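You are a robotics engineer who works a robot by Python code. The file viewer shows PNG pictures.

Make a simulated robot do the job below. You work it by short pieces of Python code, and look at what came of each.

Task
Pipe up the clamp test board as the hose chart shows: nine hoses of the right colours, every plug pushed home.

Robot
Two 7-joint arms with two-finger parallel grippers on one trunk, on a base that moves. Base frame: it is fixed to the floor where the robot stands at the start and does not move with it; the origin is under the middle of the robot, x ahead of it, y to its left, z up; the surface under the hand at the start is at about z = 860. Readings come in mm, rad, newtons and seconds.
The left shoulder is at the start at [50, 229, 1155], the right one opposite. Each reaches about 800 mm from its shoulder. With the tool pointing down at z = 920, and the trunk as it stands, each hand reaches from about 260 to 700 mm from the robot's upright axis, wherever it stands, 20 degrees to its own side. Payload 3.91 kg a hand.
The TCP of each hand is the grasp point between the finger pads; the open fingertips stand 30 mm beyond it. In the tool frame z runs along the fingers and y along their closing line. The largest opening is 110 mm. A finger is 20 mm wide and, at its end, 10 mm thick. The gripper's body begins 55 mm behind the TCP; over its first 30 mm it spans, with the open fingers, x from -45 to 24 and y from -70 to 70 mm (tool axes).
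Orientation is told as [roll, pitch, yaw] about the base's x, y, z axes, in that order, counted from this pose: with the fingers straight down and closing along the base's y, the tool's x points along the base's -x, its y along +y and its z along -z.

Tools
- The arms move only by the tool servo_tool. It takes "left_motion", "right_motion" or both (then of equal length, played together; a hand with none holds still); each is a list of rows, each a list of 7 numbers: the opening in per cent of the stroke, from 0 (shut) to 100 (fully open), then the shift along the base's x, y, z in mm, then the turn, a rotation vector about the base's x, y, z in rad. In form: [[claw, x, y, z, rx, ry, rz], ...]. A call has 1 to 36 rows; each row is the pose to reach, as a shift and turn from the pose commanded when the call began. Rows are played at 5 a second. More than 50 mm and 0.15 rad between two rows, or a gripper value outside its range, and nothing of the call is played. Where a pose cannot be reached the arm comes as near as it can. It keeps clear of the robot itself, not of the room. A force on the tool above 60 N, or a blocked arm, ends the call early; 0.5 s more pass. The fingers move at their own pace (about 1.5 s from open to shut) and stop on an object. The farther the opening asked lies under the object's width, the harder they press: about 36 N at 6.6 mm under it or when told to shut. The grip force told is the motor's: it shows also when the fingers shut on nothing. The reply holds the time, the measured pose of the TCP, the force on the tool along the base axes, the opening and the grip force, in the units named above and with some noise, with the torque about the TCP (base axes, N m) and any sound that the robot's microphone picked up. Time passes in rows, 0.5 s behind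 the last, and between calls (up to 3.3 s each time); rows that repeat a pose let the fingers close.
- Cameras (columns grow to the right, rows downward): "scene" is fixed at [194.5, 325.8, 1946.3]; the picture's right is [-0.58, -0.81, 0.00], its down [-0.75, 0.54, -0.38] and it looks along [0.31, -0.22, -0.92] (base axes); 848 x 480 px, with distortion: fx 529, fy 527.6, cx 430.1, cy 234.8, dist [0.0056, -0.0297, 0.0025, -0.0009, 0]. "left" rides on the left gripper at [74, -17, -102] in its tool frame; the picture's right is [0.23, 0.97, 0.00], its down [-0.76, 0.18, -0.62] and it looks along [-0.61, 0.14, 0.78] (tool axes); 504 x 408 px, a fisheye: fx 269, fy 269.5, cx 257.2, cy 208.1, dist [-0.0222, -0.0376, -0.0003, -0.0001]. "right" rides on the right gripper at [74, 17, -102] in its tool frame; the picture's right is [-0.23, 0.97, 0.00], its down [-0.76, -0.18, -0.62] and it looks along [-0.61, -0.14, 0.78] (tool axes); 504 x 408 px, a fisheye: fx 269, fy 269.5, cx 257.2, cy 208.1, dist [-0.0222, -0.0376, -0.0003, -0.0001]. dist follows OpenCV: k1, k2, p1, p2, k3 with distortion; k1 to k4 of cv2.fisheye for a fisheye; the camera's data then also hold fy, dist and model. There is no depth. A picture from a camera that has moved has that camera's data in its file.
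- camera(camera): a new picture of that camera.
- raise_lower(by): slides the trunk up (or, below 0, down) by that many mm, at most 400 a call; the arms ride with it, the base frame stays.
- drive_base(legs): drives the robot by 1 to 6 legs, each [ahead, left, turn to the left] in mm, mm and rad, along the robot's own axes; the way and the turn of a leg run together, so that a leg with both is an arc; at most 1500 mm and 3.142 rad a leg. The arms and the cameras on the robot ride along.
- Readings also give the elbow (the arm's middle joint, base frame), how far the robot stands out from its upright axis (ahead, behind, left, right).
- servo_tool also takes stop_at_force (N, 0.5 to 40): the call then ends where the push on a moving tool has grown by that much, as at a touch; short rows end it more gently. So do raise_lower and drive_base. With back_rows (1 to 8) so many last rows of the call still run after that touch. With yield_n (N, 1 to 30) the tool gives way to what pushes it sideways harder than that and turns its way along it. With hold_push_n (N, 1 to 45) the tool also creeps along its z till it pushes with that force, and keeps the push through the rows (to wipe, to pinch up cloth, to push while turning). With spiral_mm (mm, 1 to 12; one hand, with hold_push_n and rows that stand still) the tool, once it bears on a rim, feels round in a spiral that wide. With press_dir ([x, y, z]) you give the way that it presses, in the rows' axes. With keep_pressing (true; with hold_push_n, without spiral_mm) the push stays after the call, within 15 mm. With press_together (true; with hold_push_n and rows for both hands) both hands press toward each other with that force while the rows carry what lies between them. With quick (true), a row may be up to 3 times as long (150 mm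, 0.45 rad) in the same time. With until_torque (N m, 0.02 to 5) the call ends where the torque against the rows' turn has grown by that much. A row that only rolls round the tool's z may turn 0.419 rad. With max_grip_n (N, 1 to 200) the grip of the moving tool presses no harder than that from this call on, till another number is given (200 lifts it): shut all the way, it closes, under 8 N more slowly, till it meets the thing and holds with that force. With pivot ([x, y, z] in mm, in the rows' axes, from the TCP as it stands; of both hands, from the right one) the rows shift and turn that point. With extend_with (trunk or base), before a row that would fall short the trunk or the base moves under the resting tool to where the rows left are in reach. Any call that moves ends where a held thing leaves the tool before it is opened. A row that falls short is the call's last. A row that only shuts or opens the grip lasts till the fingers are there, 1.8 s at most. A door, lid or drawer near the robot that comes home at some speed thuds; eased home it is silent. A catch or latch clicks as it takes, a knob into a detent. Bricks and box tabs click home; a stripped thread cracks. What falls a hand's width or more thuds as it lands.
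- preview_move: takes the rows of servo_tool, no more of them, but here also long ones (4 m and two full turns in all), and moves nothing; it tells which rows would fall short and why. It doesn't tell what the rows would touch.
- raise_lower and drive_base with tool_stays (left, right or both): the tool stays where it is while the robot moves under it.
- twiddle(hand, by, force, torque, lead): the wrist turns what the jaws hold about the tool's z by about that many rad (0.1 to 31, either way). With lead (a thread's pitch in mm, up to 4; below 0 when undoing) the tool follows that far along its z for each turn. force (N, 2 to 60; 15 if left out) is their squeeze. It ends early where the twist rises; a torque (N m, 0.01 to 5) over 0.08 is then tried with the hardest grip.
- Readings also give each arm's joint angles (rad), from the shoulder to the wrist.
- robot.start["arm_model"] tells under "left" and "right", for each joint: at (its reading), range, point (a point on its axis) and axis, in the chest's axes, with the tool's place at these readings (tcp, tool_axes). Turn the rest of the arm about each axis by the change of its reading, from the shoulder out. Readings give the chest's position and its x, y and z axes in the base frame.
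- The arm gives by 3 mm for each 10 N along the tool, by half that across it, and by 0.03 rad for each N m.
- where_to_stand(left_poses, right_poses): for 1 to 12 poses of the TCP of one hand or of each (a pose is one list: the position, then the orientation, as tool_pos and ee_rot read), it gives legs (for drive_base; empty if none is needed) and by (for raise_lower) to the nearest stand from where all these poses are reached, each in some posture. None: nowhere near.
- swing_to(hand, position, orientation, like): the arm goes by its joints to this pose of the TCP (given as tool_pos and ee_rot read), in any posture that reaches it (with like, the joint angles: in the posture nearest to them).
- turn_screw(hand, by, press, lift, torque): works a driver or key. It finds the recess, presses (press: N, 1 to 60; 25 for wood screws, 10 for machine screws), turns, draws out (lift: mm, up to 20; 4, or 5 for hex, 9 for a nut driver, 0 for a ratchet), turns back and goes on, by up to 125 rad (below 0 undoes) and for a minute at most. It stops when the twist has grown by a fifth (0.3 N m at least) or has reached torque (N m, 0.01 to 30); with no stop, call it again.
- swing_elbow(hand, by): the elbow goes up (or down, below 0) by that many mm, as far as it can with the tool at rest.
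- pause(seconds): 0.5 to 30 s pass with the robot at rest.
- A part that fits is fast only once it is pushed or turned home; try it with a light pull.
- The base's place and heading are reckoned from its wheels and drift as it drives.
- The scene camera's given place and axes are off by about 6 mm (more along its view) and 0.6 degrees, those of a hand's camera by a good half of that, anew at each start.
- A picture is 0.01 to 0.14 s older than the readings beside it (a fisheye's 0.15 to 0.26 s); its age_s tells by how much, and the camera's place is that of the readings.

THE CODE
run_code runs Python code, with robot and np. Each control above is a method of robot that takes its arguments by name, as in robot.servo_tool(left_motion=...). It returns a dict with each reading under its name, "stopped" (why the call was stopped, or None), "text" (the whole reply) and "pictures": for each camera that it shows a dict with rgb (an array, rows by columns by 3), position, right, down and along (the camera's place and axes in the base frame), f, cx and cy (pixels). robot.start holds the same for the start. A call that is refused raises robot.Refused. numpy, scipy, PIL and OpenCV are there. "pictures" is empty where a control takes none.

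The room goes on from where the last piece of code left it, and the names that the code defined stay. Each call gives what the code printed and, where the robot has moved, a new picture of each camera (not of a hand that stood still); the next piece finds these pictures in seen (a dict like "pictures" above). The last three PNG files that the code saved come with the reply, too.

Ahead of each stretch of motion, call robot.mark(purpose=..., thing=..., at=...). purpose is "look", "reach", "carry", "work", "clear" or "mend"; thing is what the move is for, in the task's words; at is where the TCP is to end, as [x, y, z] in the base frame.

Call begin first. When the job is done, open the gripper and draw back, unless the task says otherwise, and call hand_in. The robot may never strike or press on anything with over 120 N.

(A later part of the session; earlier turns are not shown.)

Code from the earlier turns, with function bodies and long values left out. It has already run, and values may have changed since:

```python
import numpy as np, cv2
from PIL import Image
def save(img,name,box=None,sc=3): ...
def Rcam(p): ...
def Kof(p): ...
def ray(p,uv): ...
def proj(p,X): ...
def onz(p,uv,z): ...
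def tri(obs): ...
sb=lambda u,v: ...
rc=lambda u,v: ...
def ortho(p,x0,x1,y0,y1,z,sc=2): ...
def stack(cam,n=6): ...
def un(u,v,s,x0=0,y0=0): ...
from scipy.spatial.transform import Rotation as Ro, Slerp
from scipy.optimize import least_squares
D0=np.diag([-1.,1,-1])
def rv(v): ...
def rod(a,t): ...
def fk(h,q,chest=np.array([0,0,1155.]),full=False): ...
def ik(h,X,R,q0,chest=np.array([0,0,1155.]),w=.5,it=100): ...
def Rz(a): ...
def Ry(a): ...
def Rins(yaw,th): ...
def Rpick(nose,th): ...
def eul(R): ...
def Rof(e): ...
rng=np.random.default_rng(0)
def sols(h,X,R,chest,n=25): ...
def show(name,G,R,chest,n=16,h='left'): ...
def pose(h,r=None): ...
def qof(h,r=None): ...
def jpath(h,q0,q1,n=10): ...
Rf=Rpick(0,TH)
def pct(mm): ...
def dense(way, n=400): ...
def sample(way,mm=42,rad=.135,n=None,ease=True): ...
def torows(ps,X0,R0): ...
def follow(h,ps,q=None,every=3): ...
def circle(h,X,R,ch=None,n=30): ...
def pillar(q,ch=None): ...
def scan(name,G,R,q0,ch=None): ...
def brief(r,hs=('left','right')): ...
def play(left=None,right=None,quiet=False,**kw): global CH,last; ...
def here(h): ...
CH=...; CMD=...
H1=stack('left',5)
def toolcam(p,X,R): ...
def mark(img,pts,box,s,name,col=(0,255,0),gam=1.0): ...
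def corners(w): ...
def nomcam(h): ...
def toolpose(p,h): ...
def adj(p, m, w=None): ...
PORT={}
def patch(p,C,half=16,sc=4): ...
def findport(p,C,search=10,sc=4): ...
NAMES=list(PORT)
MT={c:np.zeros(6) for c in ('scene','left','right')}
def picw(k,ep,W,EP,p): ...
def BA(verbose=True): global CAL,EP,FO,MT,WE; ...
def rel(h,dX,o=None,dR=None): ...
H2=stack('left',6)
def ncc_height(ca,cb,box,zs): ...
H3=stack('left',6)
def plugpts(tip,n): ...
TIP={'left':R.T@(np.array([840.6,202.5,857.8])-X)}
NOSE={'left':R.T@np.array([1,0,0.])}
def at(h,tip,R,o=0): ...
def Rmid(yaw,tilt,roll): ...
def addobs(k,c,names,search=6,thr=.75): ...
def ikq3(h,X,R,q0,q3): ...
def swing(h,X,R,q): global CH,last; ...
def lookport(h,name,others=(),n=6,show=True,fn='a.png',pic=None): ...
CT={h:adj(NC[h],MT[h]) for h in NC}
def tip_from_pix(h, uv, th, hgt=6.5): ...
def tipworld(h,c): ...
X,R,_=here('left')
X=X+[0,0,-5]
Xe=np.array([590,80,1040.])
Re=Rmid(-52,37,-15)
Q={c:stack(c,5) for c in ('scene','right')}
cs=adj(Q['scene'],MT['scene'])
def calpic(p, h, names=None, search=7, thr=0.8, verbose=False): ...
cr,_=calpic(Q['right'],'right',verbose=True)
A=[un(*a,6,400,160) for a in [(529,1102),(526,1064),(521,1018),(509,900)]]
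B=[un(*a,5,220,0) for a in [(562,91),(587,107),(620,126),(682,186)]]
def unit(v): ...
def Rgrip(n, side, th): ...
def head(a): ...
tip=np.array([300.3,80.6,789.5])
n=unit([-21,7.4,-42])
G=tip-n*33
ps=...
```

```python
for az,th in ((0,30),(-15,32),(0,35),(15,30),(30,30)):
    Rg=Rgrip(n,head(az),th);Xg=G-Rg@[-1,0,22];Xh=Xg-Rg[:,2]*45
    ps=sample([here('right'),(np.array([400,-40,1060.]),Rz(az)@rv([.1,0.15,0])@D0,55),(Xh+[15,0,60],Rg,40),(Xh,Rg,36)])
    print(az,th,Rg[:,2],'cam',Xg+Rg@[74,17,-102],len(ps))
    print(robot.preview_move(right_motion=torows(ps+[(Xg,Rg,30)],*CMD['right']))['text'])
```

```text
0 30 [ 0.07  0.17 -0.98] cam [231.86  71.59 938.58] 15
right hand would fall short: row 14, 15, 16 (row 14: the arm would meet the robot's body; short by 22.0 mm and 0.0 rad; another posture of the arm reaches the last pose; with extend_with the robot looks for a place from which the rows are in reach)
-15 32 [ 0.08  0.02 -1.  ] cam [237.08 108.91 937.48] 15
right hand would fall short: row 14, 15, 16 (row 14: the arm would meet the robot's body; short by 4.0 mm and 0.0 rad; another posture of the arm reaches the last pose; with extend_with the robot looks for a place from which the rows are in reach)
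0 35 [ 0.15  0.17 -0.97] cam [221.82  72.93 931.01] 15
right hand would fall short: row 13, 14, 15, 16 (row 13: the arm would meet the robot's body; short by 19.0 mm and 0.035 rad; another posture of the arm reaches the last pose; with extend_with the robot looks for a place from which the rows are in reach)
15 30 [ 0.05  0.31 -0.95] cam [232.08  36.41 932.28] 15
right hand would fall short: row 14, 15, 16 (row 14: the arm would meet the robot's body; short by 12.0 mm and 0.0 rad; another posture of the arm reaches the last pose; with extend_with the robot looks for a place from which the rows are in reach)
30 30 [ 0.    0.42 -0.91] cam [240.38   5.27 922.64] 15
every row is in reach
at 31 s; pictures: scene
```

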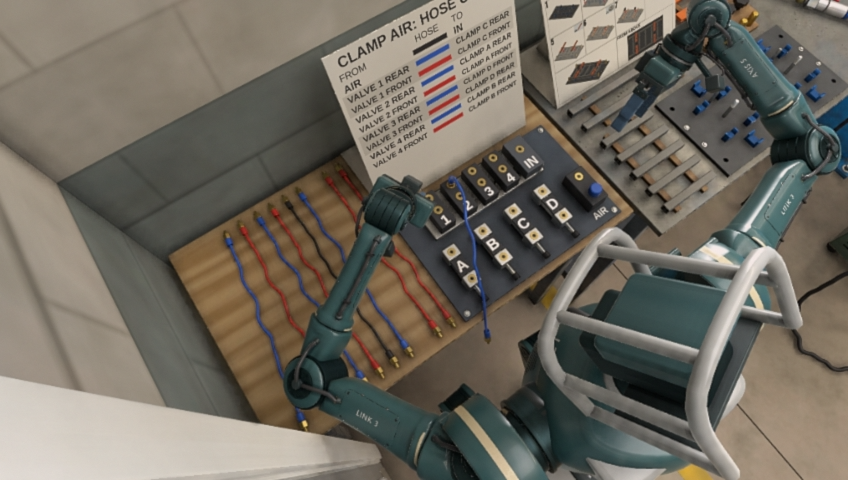

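```python
def check(h,ps,verbose=False):
    q=qof(h);mp=1e9;me=0;mz=1e9
    for X,R,o in ps:
        q,e=ik(h,X,R,q,CH);me=max(me,e);el=fk(h,q,CH,True)[2][3];mz=min(mz,el[2])
        if h=='left': mp=min(mp,pillar(q))
    pv=robot.preview_move(**{h+'_motion':torows(ps[:36],*CMD[h])})['text']
    print(h,len(ps),'rows; err %.1f pillar %.0f elbow z min %.0f'%(me,mp,mz),'end q',q,'el',el.round(),'|',pv)
    return 'every row' in pv
XhL=np.array([772,205,950.])
psl=sample([here('left'),(np.array([655,175,1030.]),Rmid(-30,45,-75),24),(np.array([730,205,990.]),Rmid(-10,52,-140),24),(XhL,Rf,24)])
check('left',psl);follow('left',psl,every=2)
```

```text
left 19 rows; err 0.0 pillar 17 elbow z min 1062 end q [ 1.35  0.54 -1.52  1.36  0.53 -0.91 -1.97] el [ 399.  410. 1094.] | every row is in reach
0 [ 596.   92. 1040.] [ 1.18  0.55 -0.95  1.83  1.17 -1.4  -0.14] err 0.0 el [ 387.  415. 1062.]
2 [ 618.  130. 1038.] [ 1.19  0.64 -0.98  1.83  1.13 -1.35 -0.42] err 0.0 el [ 374.  438. 1070.]
4 [ 639.  160. 1034.] [ 1.19  0.71 -1.01  1.82  1.08 -1.26 -0.68] err 0.0 el [ 362.  456. 1074.]
6 [ 660.  178. 1029.] [ 1.2   0.74 -1.05  1.79  1.01 -1.17 -0.92] err 0.0 el [ 357.  463. 1077.]
8 [ 681.  190. 1020.] [ 1.24  0.73 -1.12  1.73  0.94 -1.14 -1.14] err 0.0 el [ 362.  460. 1083.]
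10 [ 703.  200. 1008.] [ 1.26  0.71 -1.2   1.67  0.85 -1.08 -1.35] err 0.0 el [ 367.  455. 1087.]
12 [723. 205. 995.] [ 1.28  0.69 -1.28  1.61  0.74 -1.01 -1.52] err 0.0 el [ 372.  449. 1087.]
14 [742. 205. 980.] [ 1.31  0.64 -1.37  1.52  0.66 -0.97 -1.69] err 0.0 el [ 382.  437. 1091.]
16 [760. 205. 963.] [ 1.33  0.58 -1.46  1.43  0.59 -0.94 -1.86] err 0.0 el [ 392.  421. 1094.]
18 [772. 205. 950.] [ 1.35  0.54 -1.52  1.36  0.53 -0.91 -1.97] err 0.0 el [ 399.  410. 1094.]
at 31 s; pictures: scene
```

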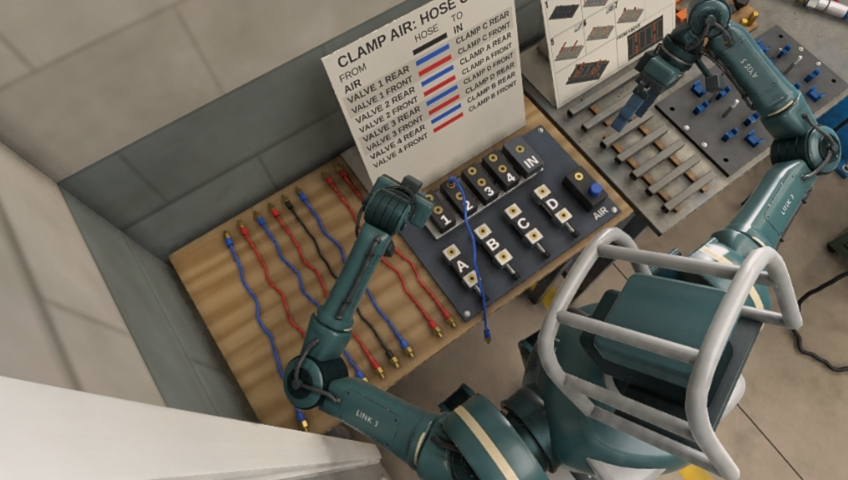

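```python
CH0=CH.copy();q=qof('left');X,R,_=here('left')
for s in (.33,.66,1):
    ch=CH0+s*np.array([-50,-30,0]);q,e=ik('left',X,R,q,ch);print(q,fk('left',q,ch,True)[2][3].round(),'pillar %.0f'%pillar(q,ch))
CH=ch
for q3 in (-.4,-.7):
    q1,e=ikq3('left',XhL,Rf,[.8,.2,-.5,1.2,.1,-1,-2.6],q3);print(q1,e,[round(pillar(q+(q1-q)*s)) for s in np.linspace(0,1,7)]);jpath('left',q,q1,6)
    # and on to a valve, by rows
    way=[(np.array([789,240,877.]),Rf,0),at('left',[830,240,890],Rf),at('left',[770,225,945],Rmid(-10,54,-140)),at('left',[680,180,975],Rmid(-30,48,-75)),at('left',[610,60,965],Rmid(-55,38,-8)),at('left',PORT['1R']+[0,0,14],Rins(-60,35))]
    qq=q1
    for i,(X_,R_,o) in enumerate(sample(way)):
        qq,e=ik('left',X_,R_,qq,CH)
        if i%4==0: print('   ',qq,'%.1f'%e,fk('left',qq,CH,True)[2][3].round(),round(pillar(qq)))
CH=CH0
```

```text
[ 1.18  0.53 -0.94  1.77  1.2  -1.4  -0.11] [ 374.  398. 1061.] pillar 76
[ 1.19  0.53 -0.93  1.71  1.22 -1.39 -0.17] [ 358.  389. 1064.] pillar 76
[ 1.2   0.52 -0.92  1.64  1.23 -1.38 -0.24] [ 342.  378. 1066.] pillar 81
[ 0.92  0.16 -0.4   1.07  0.15 -0.97 -2.82] 3.8618274084698404e-13 [81, 98, 114, 130, 147, 164, 180]
0.0 tcp [ 590.   80. 1040.] z [ 0.37 -0.47 -0.8 ] cam [ 532.  185. 1078.] el [ 342.  378. 1066.] wr [ 520.  170. 1192.]
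0.2 tcp [ 638.   90. 1046.] z [ 0.51 -0.45 -0.73] cam [ 590.  200. 1084.] el [ 345.  362. 1052.] wr [ 541.  176. 1185.]
0.3 tcp [ 681.  108. 1045.] z [ 0.63 -0.39 -0.67] cam [ 640.  216. 1095.] el [ 346.  345. 1037.] wr [ 560.  182. 1172.]
0.5 tcp [ 716.  131. 1035.] z [ 0.72 -0.31 -0.62] cam [ 677.  227. 1107.] el [ 346.  328. 1023.] wr [ 579.  189. 1153.]
0.7 tcp [ 743.  157. 1016.] z [ 0.78 -0.21 -0.59] cam [ 703.  230. 1110.] el [ 344.  311. 1009.] wr [ 595.  196. 1128.]
0.8 tcp [762. 182. 988.] z [ 0.81 -0.1  -0.57] cam [ 721.  223. 1100.] el [340. 294. 995.] wr [ 608.  202. 1096.]
1.0 tcp [772. 205. 950.] z [ 0.82 -0.   -0.57] cam [ 731.  205. 1069.] el [335. 277. 982.] wr [ 616.  205. 1059.]
    [ 0.9   0.19 -0.39  0.91  0.21 -0.79 -2.89] 0.0 [331. 287. 979.] 171
    [ 0.77  0.17 -0.19  1.33  0.28 -1.12 -2.56] 0.0 [307. 286. 949.] 171
    [ 0.74  0.07 -0.02  1.53  0.3  -1.44 -2.18] 0.0 [303. 257. 940.] 200
    [ 0.73 -0.08  0.14  1.67  0.3  -1.67 -1.8 ] 0.0 [301. 214. 938.] 221
    [ 0.78 -0.27  0.19  1.68  0.14 -1.91 -1.35] 0.0 [305. 158. 956.] 221
    [ 0.8  -0.4   0.14  1.48  0.1  -1.89 -0.89] 0.0 [300. 118. 970.] 221
[ 1.    0.29 -0.7   1.07  0.31 -0.93 -2.62] 7.2386623852142515e-12 [81, 92, 102, 112, 123, 133, 144]
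0.0 tcp [ 590.   80. 1040.] z [ 0.37 -0.47 -0.8 ] cam [ 532.  185. 1078.] el [ 342.  378. 1066.] wr [ 520.  170. 1192.]
0.2 tcp [ 635.   94. 1034.] z [ 0.49 -0.43 -0.75] cam [ 587.  203. 1076.] el [ 344.  367. 1056.] wr [ 541.  176. 1178.]
0.3 tcp [ 675.  112. 1025.] z [ 0.6  -0.37 -0.71] cam [ 634.  218. 1080.] el [ 345.  357. 1046.] wr [ 561.  182. 1160.]
0.5 tcp [ 708.  134. 1012.] z [ 0.68 -0.28 -0.67] cam [ 672.  229. 1087.] el [ 345.  346. 1036.] wr [ 578.  188. 1140.]
0.7 tcp [736. 158. 995.] z [ 0.75 -0.19 -0.64] cam [ 701.  230. 1092.] el [ 344.  336. 1025.] wr [ 594.  194. 1116.]
0.8 tcp [757. 182. 974.] z [ 0.79 -0.09 -0.6 ] cam [ 720.  222. 1088.] el [ 343.  325. 1015.] wr [ 607.  200. 1089.]
1.0 tcp [772. 205. 950.] z [ 0.82  0.   -0.57] cam [ 731.  205. 1069.] el [ 341.  314. 1006.] wr [ 616.  205. 1059.]
    [ 0.97  0.31 -0.7   0.91  0.36 -0.75 -2.69] 0.0 [336. 318. 999.] 140
    [ 0.84  0.38 -0.49  1.33  0.45 -1.04 -2.32] 0.0 [310. 342. 974.] 115
    [ 0.78  0.33 -0.31  1.53  0.52 -1.33 -1.93] 0.0 [302. 330. 959.] 127
    [ 0.73  0.22 -0.14  1.67  0.59 -1.54 -1.52] 0.0 [297. 301. 942.] 156
    [ 0.77  0.04 -0.1   1.68  0.51 -1.81 -1.04] 0.0 [310. 246. 946.] 211
    [ 0.8  -0.19 -0.1   1.48  0.41 -1.83 -0.66] 0.0 [312. 177. 957.] 221
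at 31 s; pictures: none, as the robot has not moved
```

```python
robot.mark(purpose='reach',thing='blue hose, free plug',at=[310,66,838])
last=robot.drive_base(legs=[[-50,-30,0]],tool_stays='left');CH=np.array(last['chest position']);brief(last);print(CH,last['robot x, y, heading'])
CMD={h:pose(h) for h in ('left','right')}
Q={c:stack(c,5) for c in ('scene','right','left')}
cr,_=calpic(Q['right'],'right',verbose=True);cl,_=calpic(Q['left'],'left',verbose=True)
XhL=np.array([772,235,950.])
q1,e=ikq3('left',XhL,Rf,[.8,.2,-.5,1.2,.1,-1,-2.6],-.55);q=qof('left');print(q1,[round(pillar(q+(q1-q)*s)) for s in np.linspace(0,1,7)]);jpath('left',q,q1,6)
for az,th in ((10,35),(20,38)):
    Rg=Rgrip(n,head(az),th);Xg=G-Rg@[-1,0,22];Xh=Xg-Rg[:,2]*45
    ps=sample([here('right'),(np.array([370,-60,1050.]),Rz(az)@rv([.2,0.05,0])@D0,55),(Xh,Rg,36)])
    check('right',ps+[(Xg,Rg,30)])
```

```text
t 33.1 stopped: None
left [ 591.4   80.8 1041.2] F [0.7, 0.3, -0.6] T [-0.01, 0.0, 0.01] w 24.1 g 0.1 q [ 1.21  0.52 -0.92  1.63  1.24 -1.39 -0.23] el [ 346.  376. 1064.]
right [ 401.5 -360.9 1150.8] F [-0.1, 1.0, 0.4] T [-0.02, 0.0, -0.01] w 109.9 g 0.0 q [ 1.81  1.37 -1.32  1.66 -0.92  1.9  -2.78] el [ 160. -520. 1179.]
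[  29.8    8.6 1154.3] [30.4, 6.9, -0.0]
cal ['2F', '3R', '3F', '4R', '4F', 'BR', 'BF', 'CR', 'CF', 'DR', 'DF', 'IN', 'AIR'] [-0.3  -0.15  0.45  1.2   0.53 -0.48] rms px 0.12
cal ['1R', '1F', '2R', '2F', '3R', '3F', '4R', '4F', 'BR', 'CF', 'DR', 'IN'] [ 0.16 -0.65 -0.47  0.17 -0.27  0.06] rms px 0.10
[ 0.95  0.29 -0.55  1.07  0.3  -0.93 -2.75] [83, 92, 102, 112, 121, 131, 141]
0.0 tcp [ 590.   80. 1041.] z [ 0.36 -0.47 -0.8 ] cam [ 532.  185. 1080.] el [ 344.  376. 1067.] wr [ 521.  169. 1194.]
0.2 tcp [ 636.   96. 1040.] z [ 0.5  -0.44 -0.75] cam [ 589.  205. 1080.] el [ 344.  367. 1055.] wr [ 542.  179. 1182.]
0.3 tcp [ 677.  118. 1034.] z [ 0.61 -0.38 -0.7 ] cam [ 637.  225. 1087.] el [ 344.  357. 1043.] wr [ 562.  190. 1166.]
0.5 tcp [ 712.  145. 1022.] z [ 0.7  -0.3  -0.65] cam [ 675.  241. 1095.] el [ 343.  347. 1030.] wr [ 580.  202. 1146.]
0.7 tcp [ 739.  175. 1004.] z [ 0.76 -0.2  -0.62] cam [ 703.  248. 1100.] el [ 341.  337. 1018.] wr [ 595.  214. 1121.]
0.8 tcp [760. 206. 980.] z [ 0.8  -0.1  -0.59] cam [ 721.  246. 1093.] el [ 338.  326. 1006.] wr [ 608.  225. 1092.]
1.0 tcp [772. 235. 950.] z [ 0.82 -0.   -0.57] cam [ 731.  235. 1069.] el [334. 316. 994.] wr [ 616.  235. 1059.]
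right 15 rows; err 0.0 pillar 1000000000 elbow z min 1093 end q [ 1.39  0.18 -1.91  2.09 -2.18  1.16 -1.23] el [ 382. -258. 1093.] | every row is in reach
right 15 rows; err 0.0 pillar 1000000000 elbow z min 1067 end q [ 1.3   0.28 -1.88  2.15 -2.34  1.12 -1.39] el [ 370. -287. 1067.] | every row is in reach
at 33 s; pictures: scene, right
```

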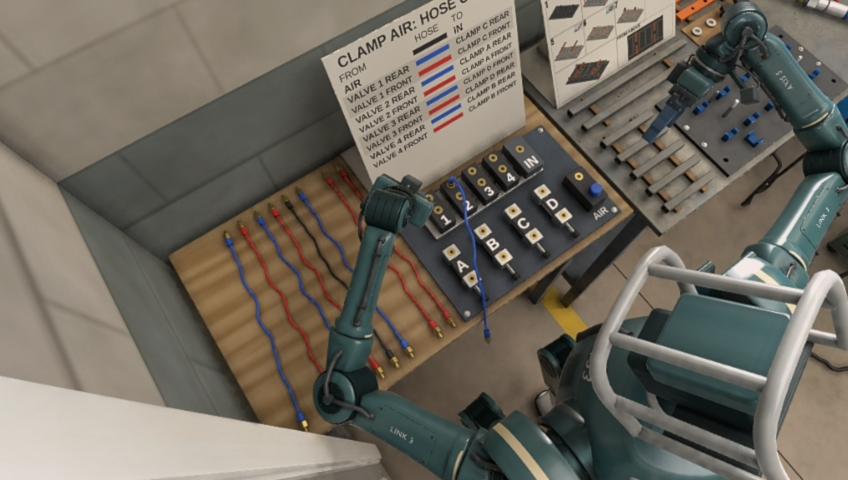

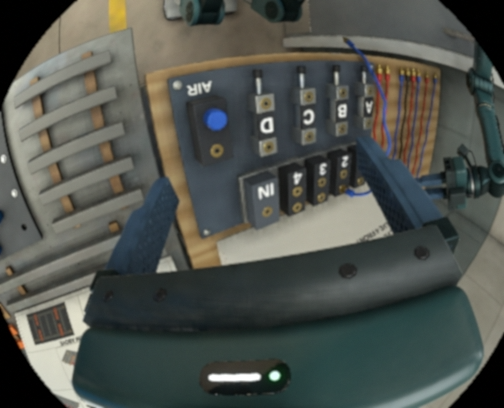

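```python
robot.mark(purpose='reach',thing='next hose, far plug',at=list(map(float,XhL)))
swing('left',XhL,Rf,q1)
thR=37;Rg=Rgrip(n,head(15),thR);Xg=G-Rg@[-1,0,22];Xh=Xg-Rg[:,2]*45
ps=sample([here('right'),(np.array([370,-60,1050.]),Rz(15)@rv([.2,0.05,0])@D0,55),(Xh,Rg,34)])
def plugwire(tip,n):
    n=unit(n);a=unit(np.cross(n,[.3,.9,.1]));b=np.cross(n,a);t=np.linspace(0,2*np.pi,25)[:,None]
    return [tip-n*s+r*(np.cos(t)*a+np.sin(t)*b) for s,r in ((1.5,2.5),(12,7.5),(24,7.5),(41,6.3))]+[np.array([tip,tip-n*55])]
def overlay(c,tip,n,half=32,s=10,gam=.7,extra=None):
    u,v=proj(c,tip-unit(n)*22).round().astype(int);H,W=c['rgb'].shape[:2]
    x0=int(np.clip(u-half,0,W-2*half));y0=int(np.clip(v-half,0,H-2*half))
    im=cv2.resize(c['rgb'][y0:y0+2*half,x0:x0+2*half],None,fx=s,fy=s,interpolation=cv2.INTER_CUBIC)
    im=np.ascontiguousarray((255*(im/255.)**gam).astype(np.uint8))
    for w in plugwire(tip,n):
        uv=((proj(c,w)-[x0,y0]+.5)*s-.5)*16
        cv2.polylines(im,[uv.round().astype(np.int32)],False,(0,255,0),1,cv2.LINE_AA,4)
    print('box',x0,y0,'scale',s);return im
if check('right',ps):
    robot.mark(purpose='reach',thing='blue hose, free plug',at=list(map(float,Xg)))
    play(right=ps)
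    Q={c:stack(c,6) for c in ('scene','right')};cs=adj(Q['scene'],MT['scene']);cr2,_=calpic(Q['right'],'right',verbose=True)
    print(toolpose(Q['right'],'right')[0]-CMD['right'][0])
    Image.fromarray(np.hstack([overlay(cr2,tip,n,40,8),overlay(cr,tip,n,16,20)])).save('a.png')
```

```text
t 36.5 stopped: None
left [772.7 234.9 951.1] F [-0.7, -0.9, 0.6] T [-0.03, -0.03, -0.02] w 24.1 g 0.0 q [ 0.97  0.31 -0.6   1.07  0.33 -0.93 -2.72] el [333. 323. 996.]
right 14 rows; err 0.0 pillar 1000000000 elbow z min 1106 end q [ 1.43  0.27 -1.83  2.25 -2.19  1.2  -1.27] el [ 380. -286. 1106.] | every row is in reach
t 40.0 stopped: None
right [302.2  52.1 880.6] F [-0.3, 0.2, 0.0] T [0.05, 0.01, -0.02] w 34.4 g 0.0 q [ 1.46  0.27 -1.85  2.25 -2.18  1.18 -1.25] el [ 380. -286. 1114.]
  >> right joints allow a turn about the tool's z of: [5.236, -2.967]
[ 0.16 -0.89  0.69]
box 220 89 scale 8
box 332 25 scale 20
at 40 s; pictures: scene, right, left, a.png
```

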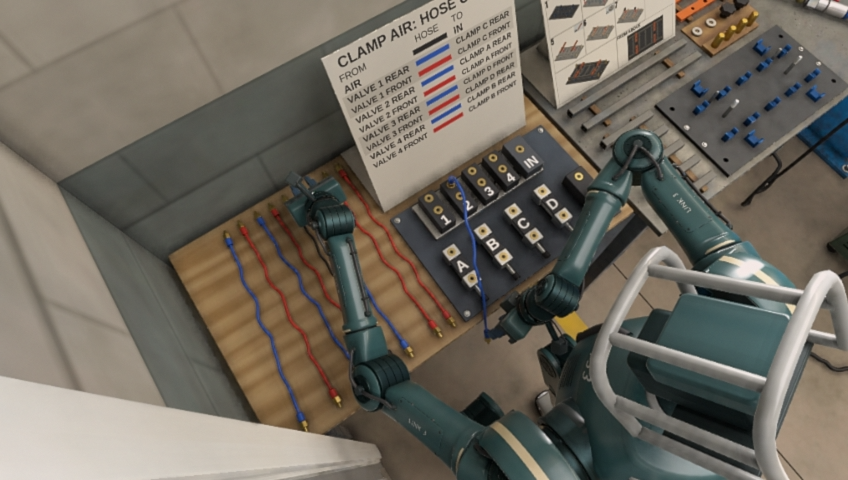

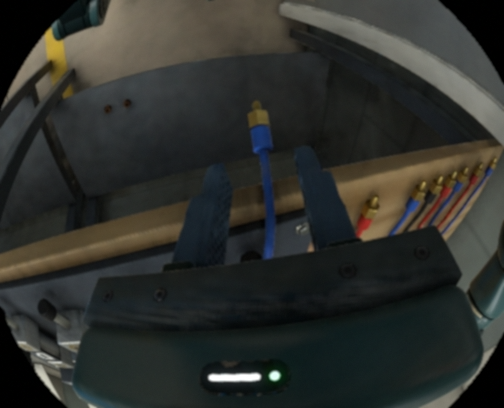

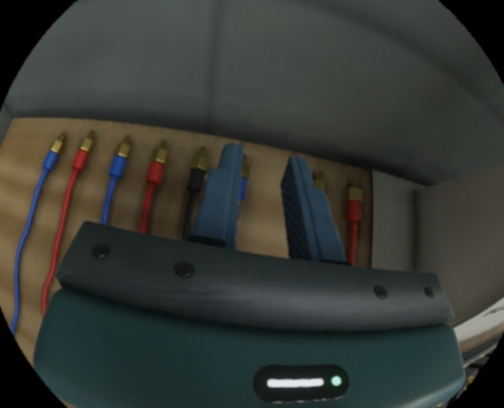

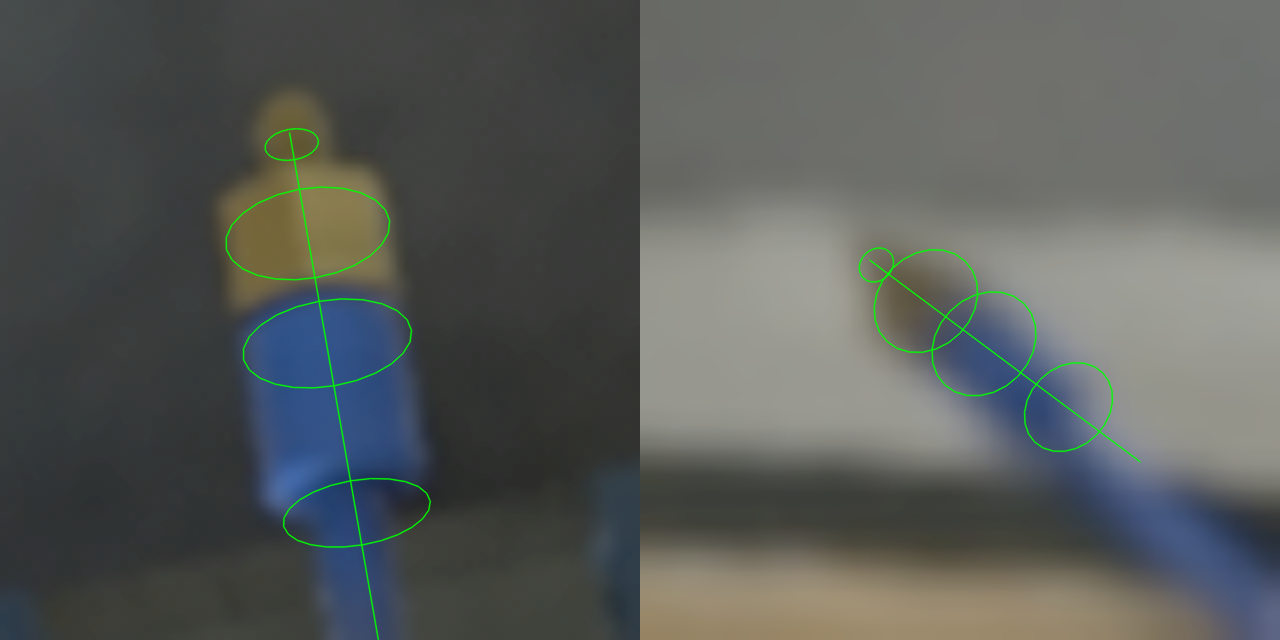

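```python
from scipy.ndimage import map_coordinates, gaussian_filter
from scipy.optimize import minimize
DIM=dict(rn=3.,s1=12.,rh=7.6,s2=24.,rs=7.,s3=41.,rt=3.)
def edges(c,tip,n,D,hose=10):
    v=unit(c['position']-(tip-n*22));u=unit(np.cross(n,v));w=np.cross(u,n)   # w: radial, facing the camera
    P=[];N=[];W=[]
    def side(s0,s1,r,wt):
        k=max(2,int((s1-s0)/2))
        for sg in (1,-1):
            for s in np.linspace(s0,s1,k): P.append(tip-n*s+sg*r*u);N.append(sg*u);W.append(wt)
    def arc(s,r,a0,a1,k,wt,sg=1):
        for a in np.radians(np.linspace(a0,a1,k)): P.append(tip-n*s+r*(sg*np.cos(a)*w+np.sin(a)*u));N.append(n);W.append(wt)
    side(3,8,D['rn'],1);side(D['s1']+1,D['s2']-1,D['rh'],.6);side(D['s2']+2,D['s3']-1,D['rs'],1);side(D['s3']+6,D['s3']+6+hose,D['rt'],.7)
    m=unit(n-v*(n@v))
    for a in np.radians([-45,-20,0,20,45]):
        d=np.cos(a)*m+np.sin(a)*u;P.append(tip-n*D['rn']+D['rn']*d);N.append(d);W.append(1)
    sg=1 if n@v<0 else -1
    for a0,a1 in ((30,65),(-65,-30)):
        arc(D['s1'],D['rh'],a0,a1,2,.7,sg);arc(D['s3'],D['rs'],a0+8,a1+5*np.sign(a1),3,1,-sg)
    arc(D['s2'],D['rs']+.3,-55,55,7,1)
    return np.array(P),np.array(N),np.array(W)
def prep(c):
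    if 'f32' not in c:
        im=np.sqrt(c['rgb'].astype(np.float32)+4);g=im.mean(2,keepdims=True)
        c['f32']=gaussian_filter(np.concatenate([g*.8,(im-g)*1.5],2),(.5,.5,0))
    return c['f32']
def escore(c,tip,n,D=None,mask=None):
    P,N,W=edges(c,tip,n,D or DIM);a=proj(c,P);b=proj(c,P+N*.3)-a;b/=np.linalg.norm(b,axis=1)[:,None]+1e-9
    im=prep(c);pts=np.r_[a+b*.9,a-b*.9].astype(np.float32)
    x0,y0=np.floor(pts.min(0)).astype(int)-3;x1,y1=np.ceil(pts.max(0)).astype(int)+4;x0=max(x0,0);y0=max(y0,0)
    sub=im[y0:y1,x0:x1]
    if min(sub.shape[:2])<4: return 0.
    val=np.array([map_coordinates(sub[...,k],[pts[:,1]-y0,pts[:,0]-x0],order=1,mode='nearest') for k in range(4)]).T
    g=np.linalg.norm(val[:len(a)]-val[len(a):],axis=1)
    if mask is not None: W=W*mask(P)
    return float((W*np.sqrt(g+.05)).sum())
def fitplug(cams,tip,n,z=None,wts=None,D=None,starts=5,spread=1.5,prior=None):
    n=unit(n);a=unit(np.cross(n,[0,0,1.])) if abs(n[2])<.95 else unit(np.cross(n,[0,1.,0]));b=np.cross(a,n);mid=tip-n*24
    def unp(x):
        if z is None: nn=unit(n+(a*x[3]+b*x[4])/20);m=mid+x[:3]
        else: nn=unit(n+a*x[2]/20);m=np.array([mid[0]+x[0],mid[1]+x[1],z])
        return m+nn*24,nn
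    def f(x):
        t,nn=unp(x);return -sum(w*escore(c,t,nn,D) for c,w in zip(cams,wts or [1]*len(cams)))+(prior(t,nn) if prior else 0)
    k=5 if z is None else 3;best=None
    for i in range(starts):
        x0=np.zeros(k) if i==0 else rng.normal(0,spread,k)
        s=minimize(f,x0,method='Nelder-Mead',options=dict(initial_simplex=np.r_[[x0],x0+np.eye(k)*1.2],xatol=.03,fatol=.01))
        if best is None or s.fun<best.fun: best=s
    return (*unp(best.x),-best.fun)
def overlay(c,tip,n,half=32,s=10,gam=.7):
    n=unit(n);u,v=proj(c,tip-n*24).round().astype(int);H,W=c['rgb'].shape[:2]
    x0=int(np.clip(u-half,0,W-2*half));y0=int(np.clip(v-half,0,H-2*half))
    im=cv2.resize(c['rgb'][y0:y0+2*half,x0:x0+2*half],None,fx=s,fy=s,interpolation=cv2.INTER_CUBIC)
    im=np.ascontiguousarray((255*(im/255.)**gam).astype(np.uint8))
    for p_ in (proj(c,edges(c,tip,n,DIM)[0])-[x0,y0]+.5)*s-.5: cv2.circle(im,tuple(int(round(t)) for t in p_),1,(0,255,0),-1)
    return im
c2=adj(H2,MT['left']);c3=adj(H3,MT['left']);c1=adj(H1,MT['left'])
samp=[(c,np.array([839.5,y,858.])) for c in (c2,c3) for y in (240,275,311)]+[(c1,np.array([840,204.,858]))]
keys=['rn','s1','rh','s2','rs','s3','rt']
for it in range(2):
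    fits=[fitplug([c],t,[1,0,0.],z=858,starts=3) for c,t in samp]
    s=minimize(lambda x:-sum(escore(c,f[0],f[1],dict(zip(keys,x))) for (c,_),f in zip(samp,fits)),[DIM[k] for k in keys],method='Powell',bounds=[(DIM[k]-1.5,DIM[k]+1.5) for k in keys],options=dict(xtol=.02,ftol=1e-4))
    DIM=dict(zip(keys,map(float,s.x)));print({k:round(v,2) for k,v in DIM.items()})
for f in fits: print(*f)
tipR,nR,sc_=fitplug([cr2,cr,cs0:=adj(seen['scene'],MT['scene'])][:2],tip+n*3,n,wts=[1,.5]);print(tipR,nR,n)
Image.fromarray(np.vstack([np.hstack([overlay(samp[i][0],*fits[i][:2],40,6) for i in (0,4,6)]),np.hstack([overlay(cr2,tipR,nR,40,6),overlay(cr,tipR,nR,16,15),overlay(cs,tipR,nR,16,15)])])).save('a.png')
```

```text
{'rn': 2.7, 's1': 12.0, 'rh': 7.13, 's2': 23.79, 'rs': 6.19, 's3': 40.8, 'rt': 2.82}
{'rn': 2.69, 's1': 11.79, 'rh': 7.07, 's2': 23.79, 'rs': 6.14, 's3': 40.79, 'rt': 2.81}
[839.2  240.53 858.  ] [1. 0. 0.] 62.03702811002731
[839.21 275.87 858.  ] [ 1. -0.  0.] 56.41788190603256
[839.22 311.64 858.  ] [1. 0. 0.] 65.99169684648514
[839.89 238.72 858.  ] [1. 0. 0.] 67.06032530367375
[839.83 274.27 858.  ] [ 1. -0.  0.] 56.69352615475655
[839.82 309.93 858.  ] [ 1. -0.  0.] 67.30407228469849
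[840.82 204.18 858.  ] [1.   0.01 0.  ] 68.56487834453583
[297.84  81.32 786.77] [-0.54  0.16 -0.83] [-0.44  0.16 -0.88]
at 40 s; pictures: a.png
```

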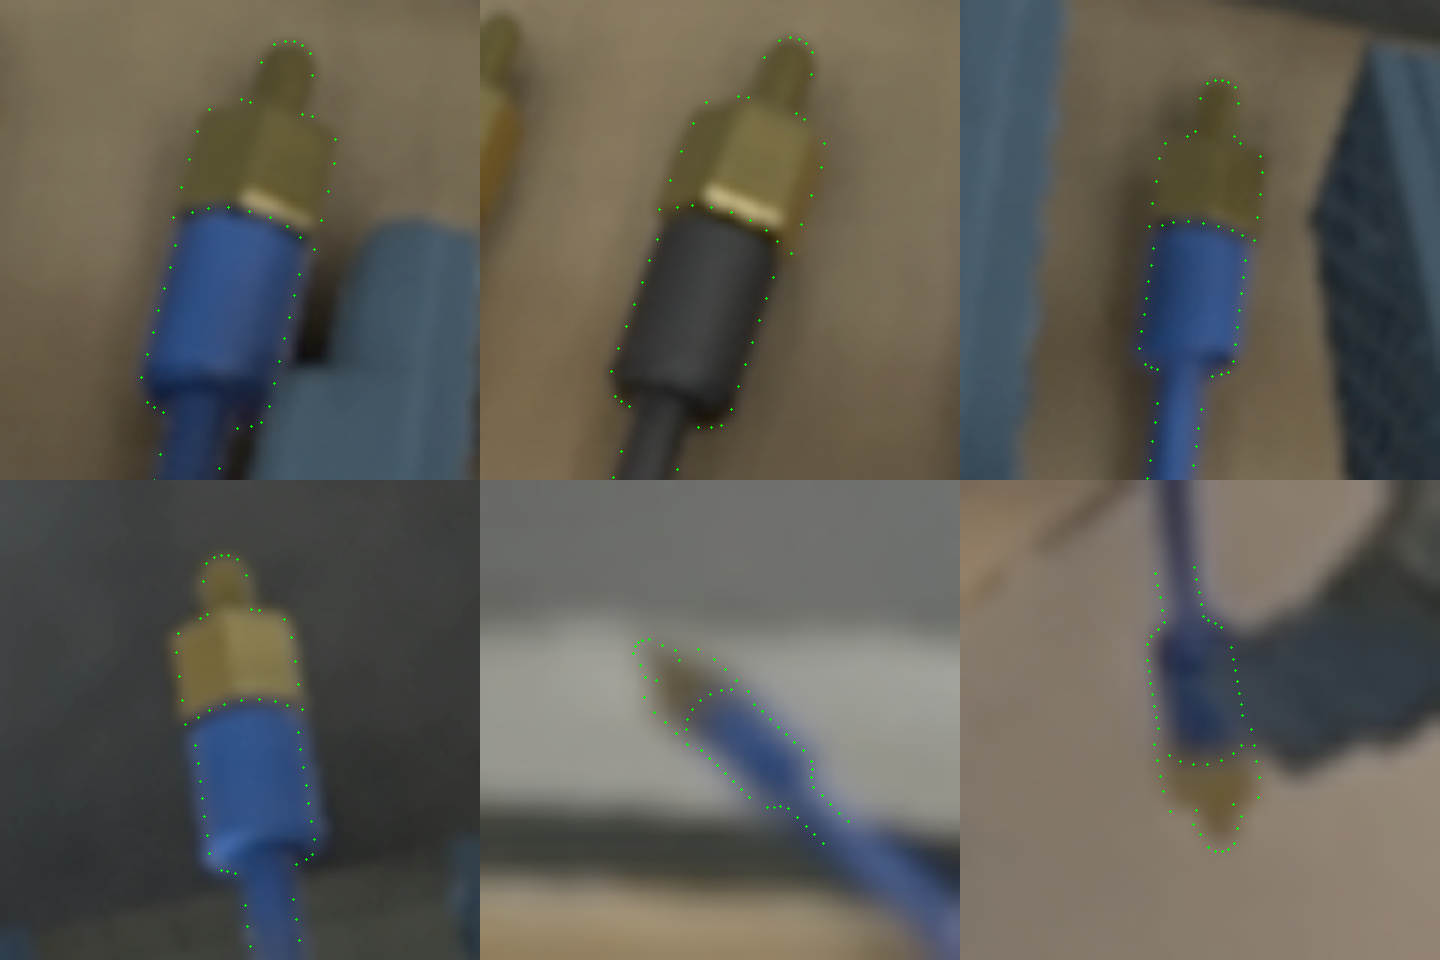

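```python
DIM=dict(rn=2.8,s1=11.8,rh=7.3,s2=23.8,rs=6.35,s3=40.8,rt=2.9)
tipR,nR,sc_=fitplug([cr2,cr,cs],tipR,nR,wts=[1,.7,.7]);print(tipR,nR)
Xe,Re=toolpose(Q['right'],'right')
Rg2=Rgrip(nR,Rg[:,2],thR);Xg=tipR-nR*33-Rg2@[-1,0,22]
print('turn',np.degrees(Ro.from_matrix(Rg2@Re.T).as_rotvec()),'move',Xg-Xe,'far fingertip corner',Xg+Rg2@[-10,-25,30],Xg+Rg2@[-10,-25,-10])
dR=Rg2@Re.T;d=Xg-Xe
ps=sample([here('right'),rel('right',d*.5+[-1,0,0],30,dR),rel('right',d,24,dR)],mm=16)
play(right=ps+[(ps[-1][0],ps[-1][1],0)]*3)
Q={c:stack(c,6) for c in ('scene','right')};cs=adj(Q['scene'],MT['scene']);c4=adj(Q['right'],MT['right'])
X,R=toolpose(Q['right'],'right');print('cam-CMD',X-CMD['right'][0],X-Xg)
tT=R.T@(tipR-X);nT=R.T@nR;print('expected in tool',tT,nT)
Image.fromarray(np.hstack([overlay(c4,tipR,nR,45,8),overlay(cs,tipR,nR,24,15)])).save('a.png')
```

```text
[298.    80.86 787.27] [-0.52  0.16 -0.84]
turn [-0.86  5.48 -1.14] move [  9.4   16.41 -45.71] far fingertip corner [329.67  56.44 801.26] [326.31  43.66 839.02]
t 42.4 stopped: None
right [312.6  68.9 835.1] F [-0.3, 0.1, -0.2] T [0.0, -0.02, 0.01] w 12.2 g 35.9 q [ 1.37  0.23 -1.89  2.08 -2.13  1.09 -1.34] el [ 381. -272. 1090.]
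  >> right joints allow a turn about the tool's z of: [5.061, -2.793]
cam-CMD [ 0.02 -0.13  0.56] [-0.13  0.75 -0.13]
expected in tool [18.64 -0.48 48.09] [0.6 0.  0.8]
at 42 s; pictures: scene, right, a.png
```

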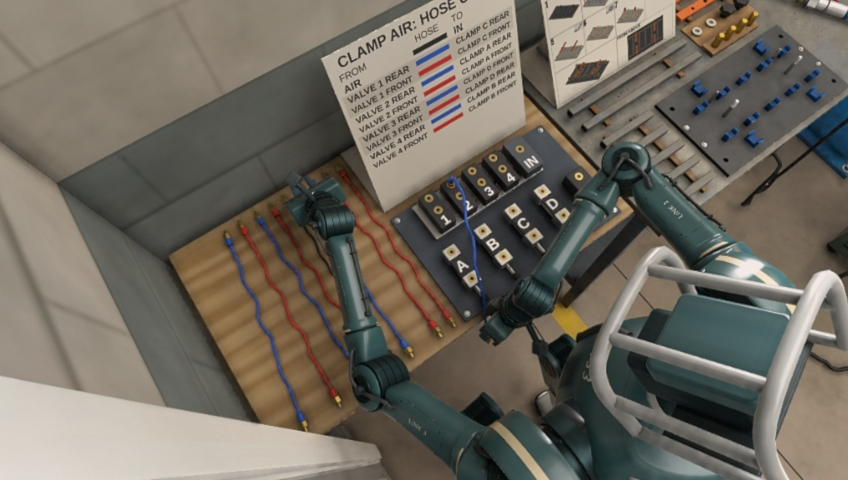

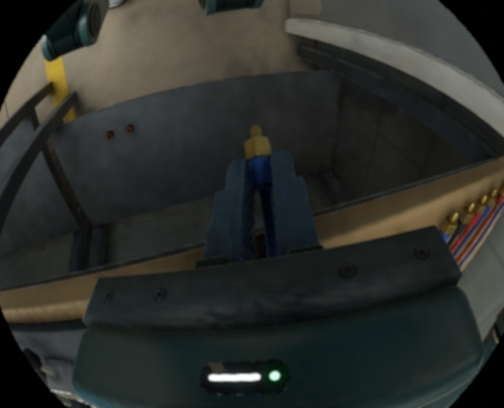

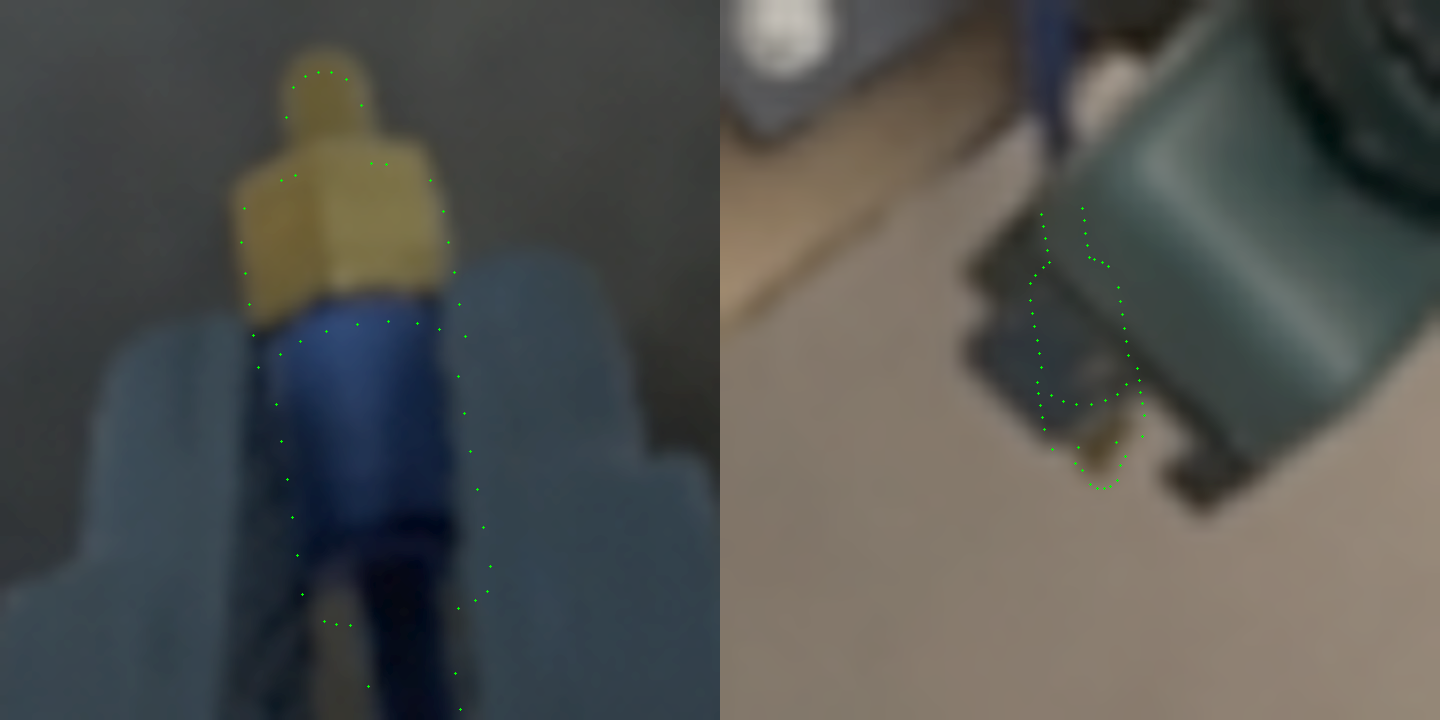

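```python
def inhand(h,p,tipT,nT,sig_depth=1.2,sig_ang=.04,fn=None):
    c=dict(CT[h]);c['rgb']=p['rgb'];v=unit(tipT-nT*30-c['position']);g0=tipT-nT*30
    def mask(P):
        s=(tipT-P)@nT;return np.where((s>25)&(np.abs(P[:,1])>5.5),0,np.where(s>45,0,1.))
    def unp(x):
        a=np.arctan2(nT[0],nT[2])+x[3]/25;nn=unit([np.sin(a),x[4]/25,np.cos(a)]);return g0+x[:3]+nn*30,nn
    def f(x):
        t,nn=unp(x);return -escore(c,t,nn,None,mask)+.5*((x[:3]@v/sig_depth)**2+((g0[1]+x[1])/.6)**2+(x[3]/25/sig_ang)**2+(x[4]/25/.02)**2)
    best=None
    for i in range(8):
        x0=np.zeros(5) if i==0 else rng.normal(0,1,5)*[1.5,.3,1.5,.5,.1]
        s=minimize(f,x0,method='Nelder-Mead',options=dict(initial_simplex=np.r_[[x0],x0+np.eye(5)*.8],xatol=.02,fatol=.01))
        if best is None or s.fun<best.fun: best=s
    t,nn=unp(best.x);print('in hand',t,'angle %.1f'%np.degrees(np.arctan2(nn[0],nn[2])),'ny %.3f'%nn[1],'shift',t-tipT,'score %.1f'%-best.fun)
    im=overlay(c,t,nn,42,8)
    if fn: Image.fromarray(im).save(fn)
    return t,nn,im
t,nn,im=inhand('right',Q['right'],tT,nT)
t2,nn2,im2=inhand('right',Q['right'],tT,nT,10,.3)
tl,nl,iml=inhand('left',H3,TIP['left'],NOSE['left'],10,.3)
Image.fromarray(np.hstack([im,iml,overlay(cs,X+R@t,R@nn,21,16)])).save('a.png')
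```

```text
in hand [19.92 -0.62 49.69] angle 35.7 ny 0.009 shift [ 1.28 -0.15  1.6 ] score 39.6
in hand [19.34 -0.71 50.85] angle 35.8 ny 0.009 shift [ 0.69 -0.23  2.77] score 39.8
in hand [12.35  0.59 56.47] angle 37.1 ny -0.007 shift [-1.69  0.82  3.46] score 31.2
at 42 s; pictures: none, as the robot has not moved
```

View /workdir/runs/start0/a.png

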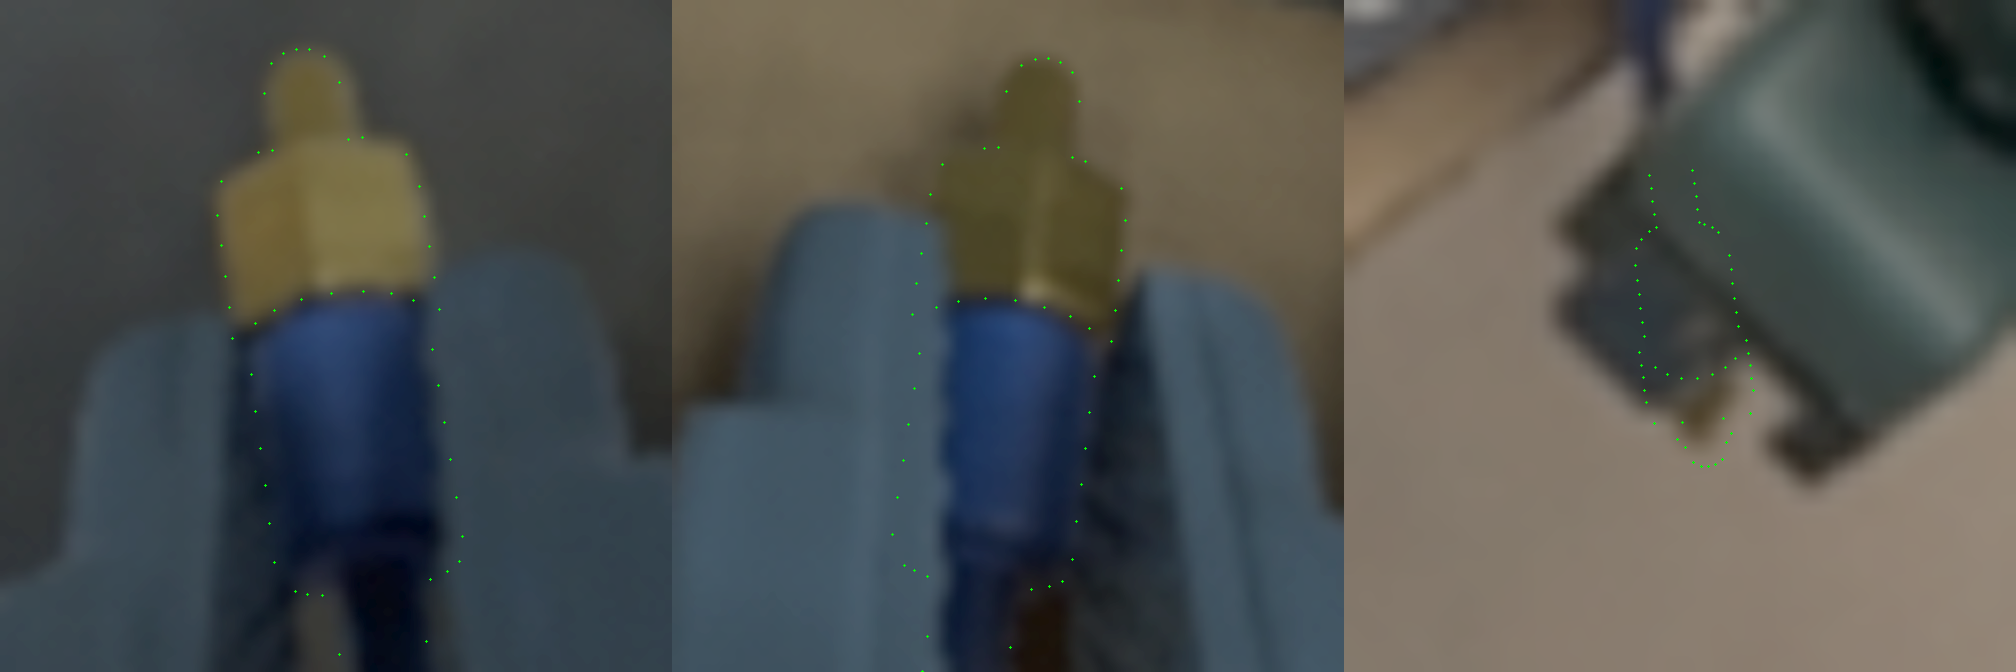

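```python
TIP['right']=np.array([19.4,-.7,50.7]);TH={'left':35,'right':36}
def setnose(h,th): TH[h]=th;NOSE[h]=np.array([np.sin(np.radians(th)),0,np.cos(np.radians(th))])
setnose('right',36);setnose('left',35)
Ri=Rins(30,36);X,R,_=here('right');Rh=Slerp([0,1],Ro.from_matrix([R,Ri]))
way=[here('right'),rel('right',[-2,-3,45],0),at('right',[335,68,915],Rh(.5).as_matrix()),at('right',[430,55,945],Ri),at('right',PORT['AR']+[-4,0,26],Ri),at('right',PORT['AR']+[0,0,12],Ri)]
ps=sample(way,mm=30)
if check('right',ps):
    robot.mark(purpose='carry',thing='blue hose, plug for clamp A rear',at=list(map(float,ps[-1][0])))
    play(right=ps)
def aim(h,name,fn='a.png',n=6):
    p=stack(h,n);c,used=calpic(p,h,search=5,thr=.85,verbose=True)
    tip,R=tipworld(h,c);Y,s=findport(c,PORT[name],4,8)
    if s<.8: print('port itself not well seen',s);Y=PORT[name]
    print('port-tip',Y-tip,'score %.2f'%s,'model',PORT[name]-tip,'nose',np.round(R@NOSE[h],3).tolist(),'cam-CMD',toolpose(p,h)[0]-CMD[h][0])
    u,v=proj(c,tip).round().astype(int)
    im=mark(p['rgb'],[proj(c,[tip[0],tip[1],Y[2]]),proj(c,Y)],(u-60,v-50,u+60,v+60),7,None,gam=.7)
    for p_ in (proj(c,edges(c,tip,R@NOSE[h],DIM)[0])-[u-60,v-50]+.5)*7-.5: cv2.circle(im,tuple(int(round(t)) for t in p_),1,(0,255,0),-1)
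    Image.fromarray(im).save(fn);return Y-tip,p,c
d,p,c=aim('right','AR')
```

```text
right 12 rows; err 0.0 pillar 1000000000 elbow z min 1096 end q [ 1.7   0.34 -1.83  1.99 -2.18  1.1  -1.8 ] el [ 377. -307. 1186.] | every row is in reach
t 45.2 stopped: None
right [476.2  39.2 958.4] F [-0.9, -0.1, 0.0] T [0.01, 0.0, 0.01] w 12.2 g 36.0 q [ 1.68  0.35 -1.83  2.   -2.19  1.1  -1.81] el [ 376. -307. 1183.]
  >> right joints allow a turn about the tool's z of: [5.585, -2.094]
cal ['AR', 'AF', 'BR'] [-2.12 -1.88  3.24 -1.26 -0.35 -0.28] rms px 0.10
port-tip [  0.87   2.82 -15.4 ] score 0.93 model [  0.87   2.82 -15.4 ] nose [0.0, 0.003, -1.0] cam-CMD [ 1.22 -1.02  0.16]
at 45 s; pictures: scene, right, a.png
```

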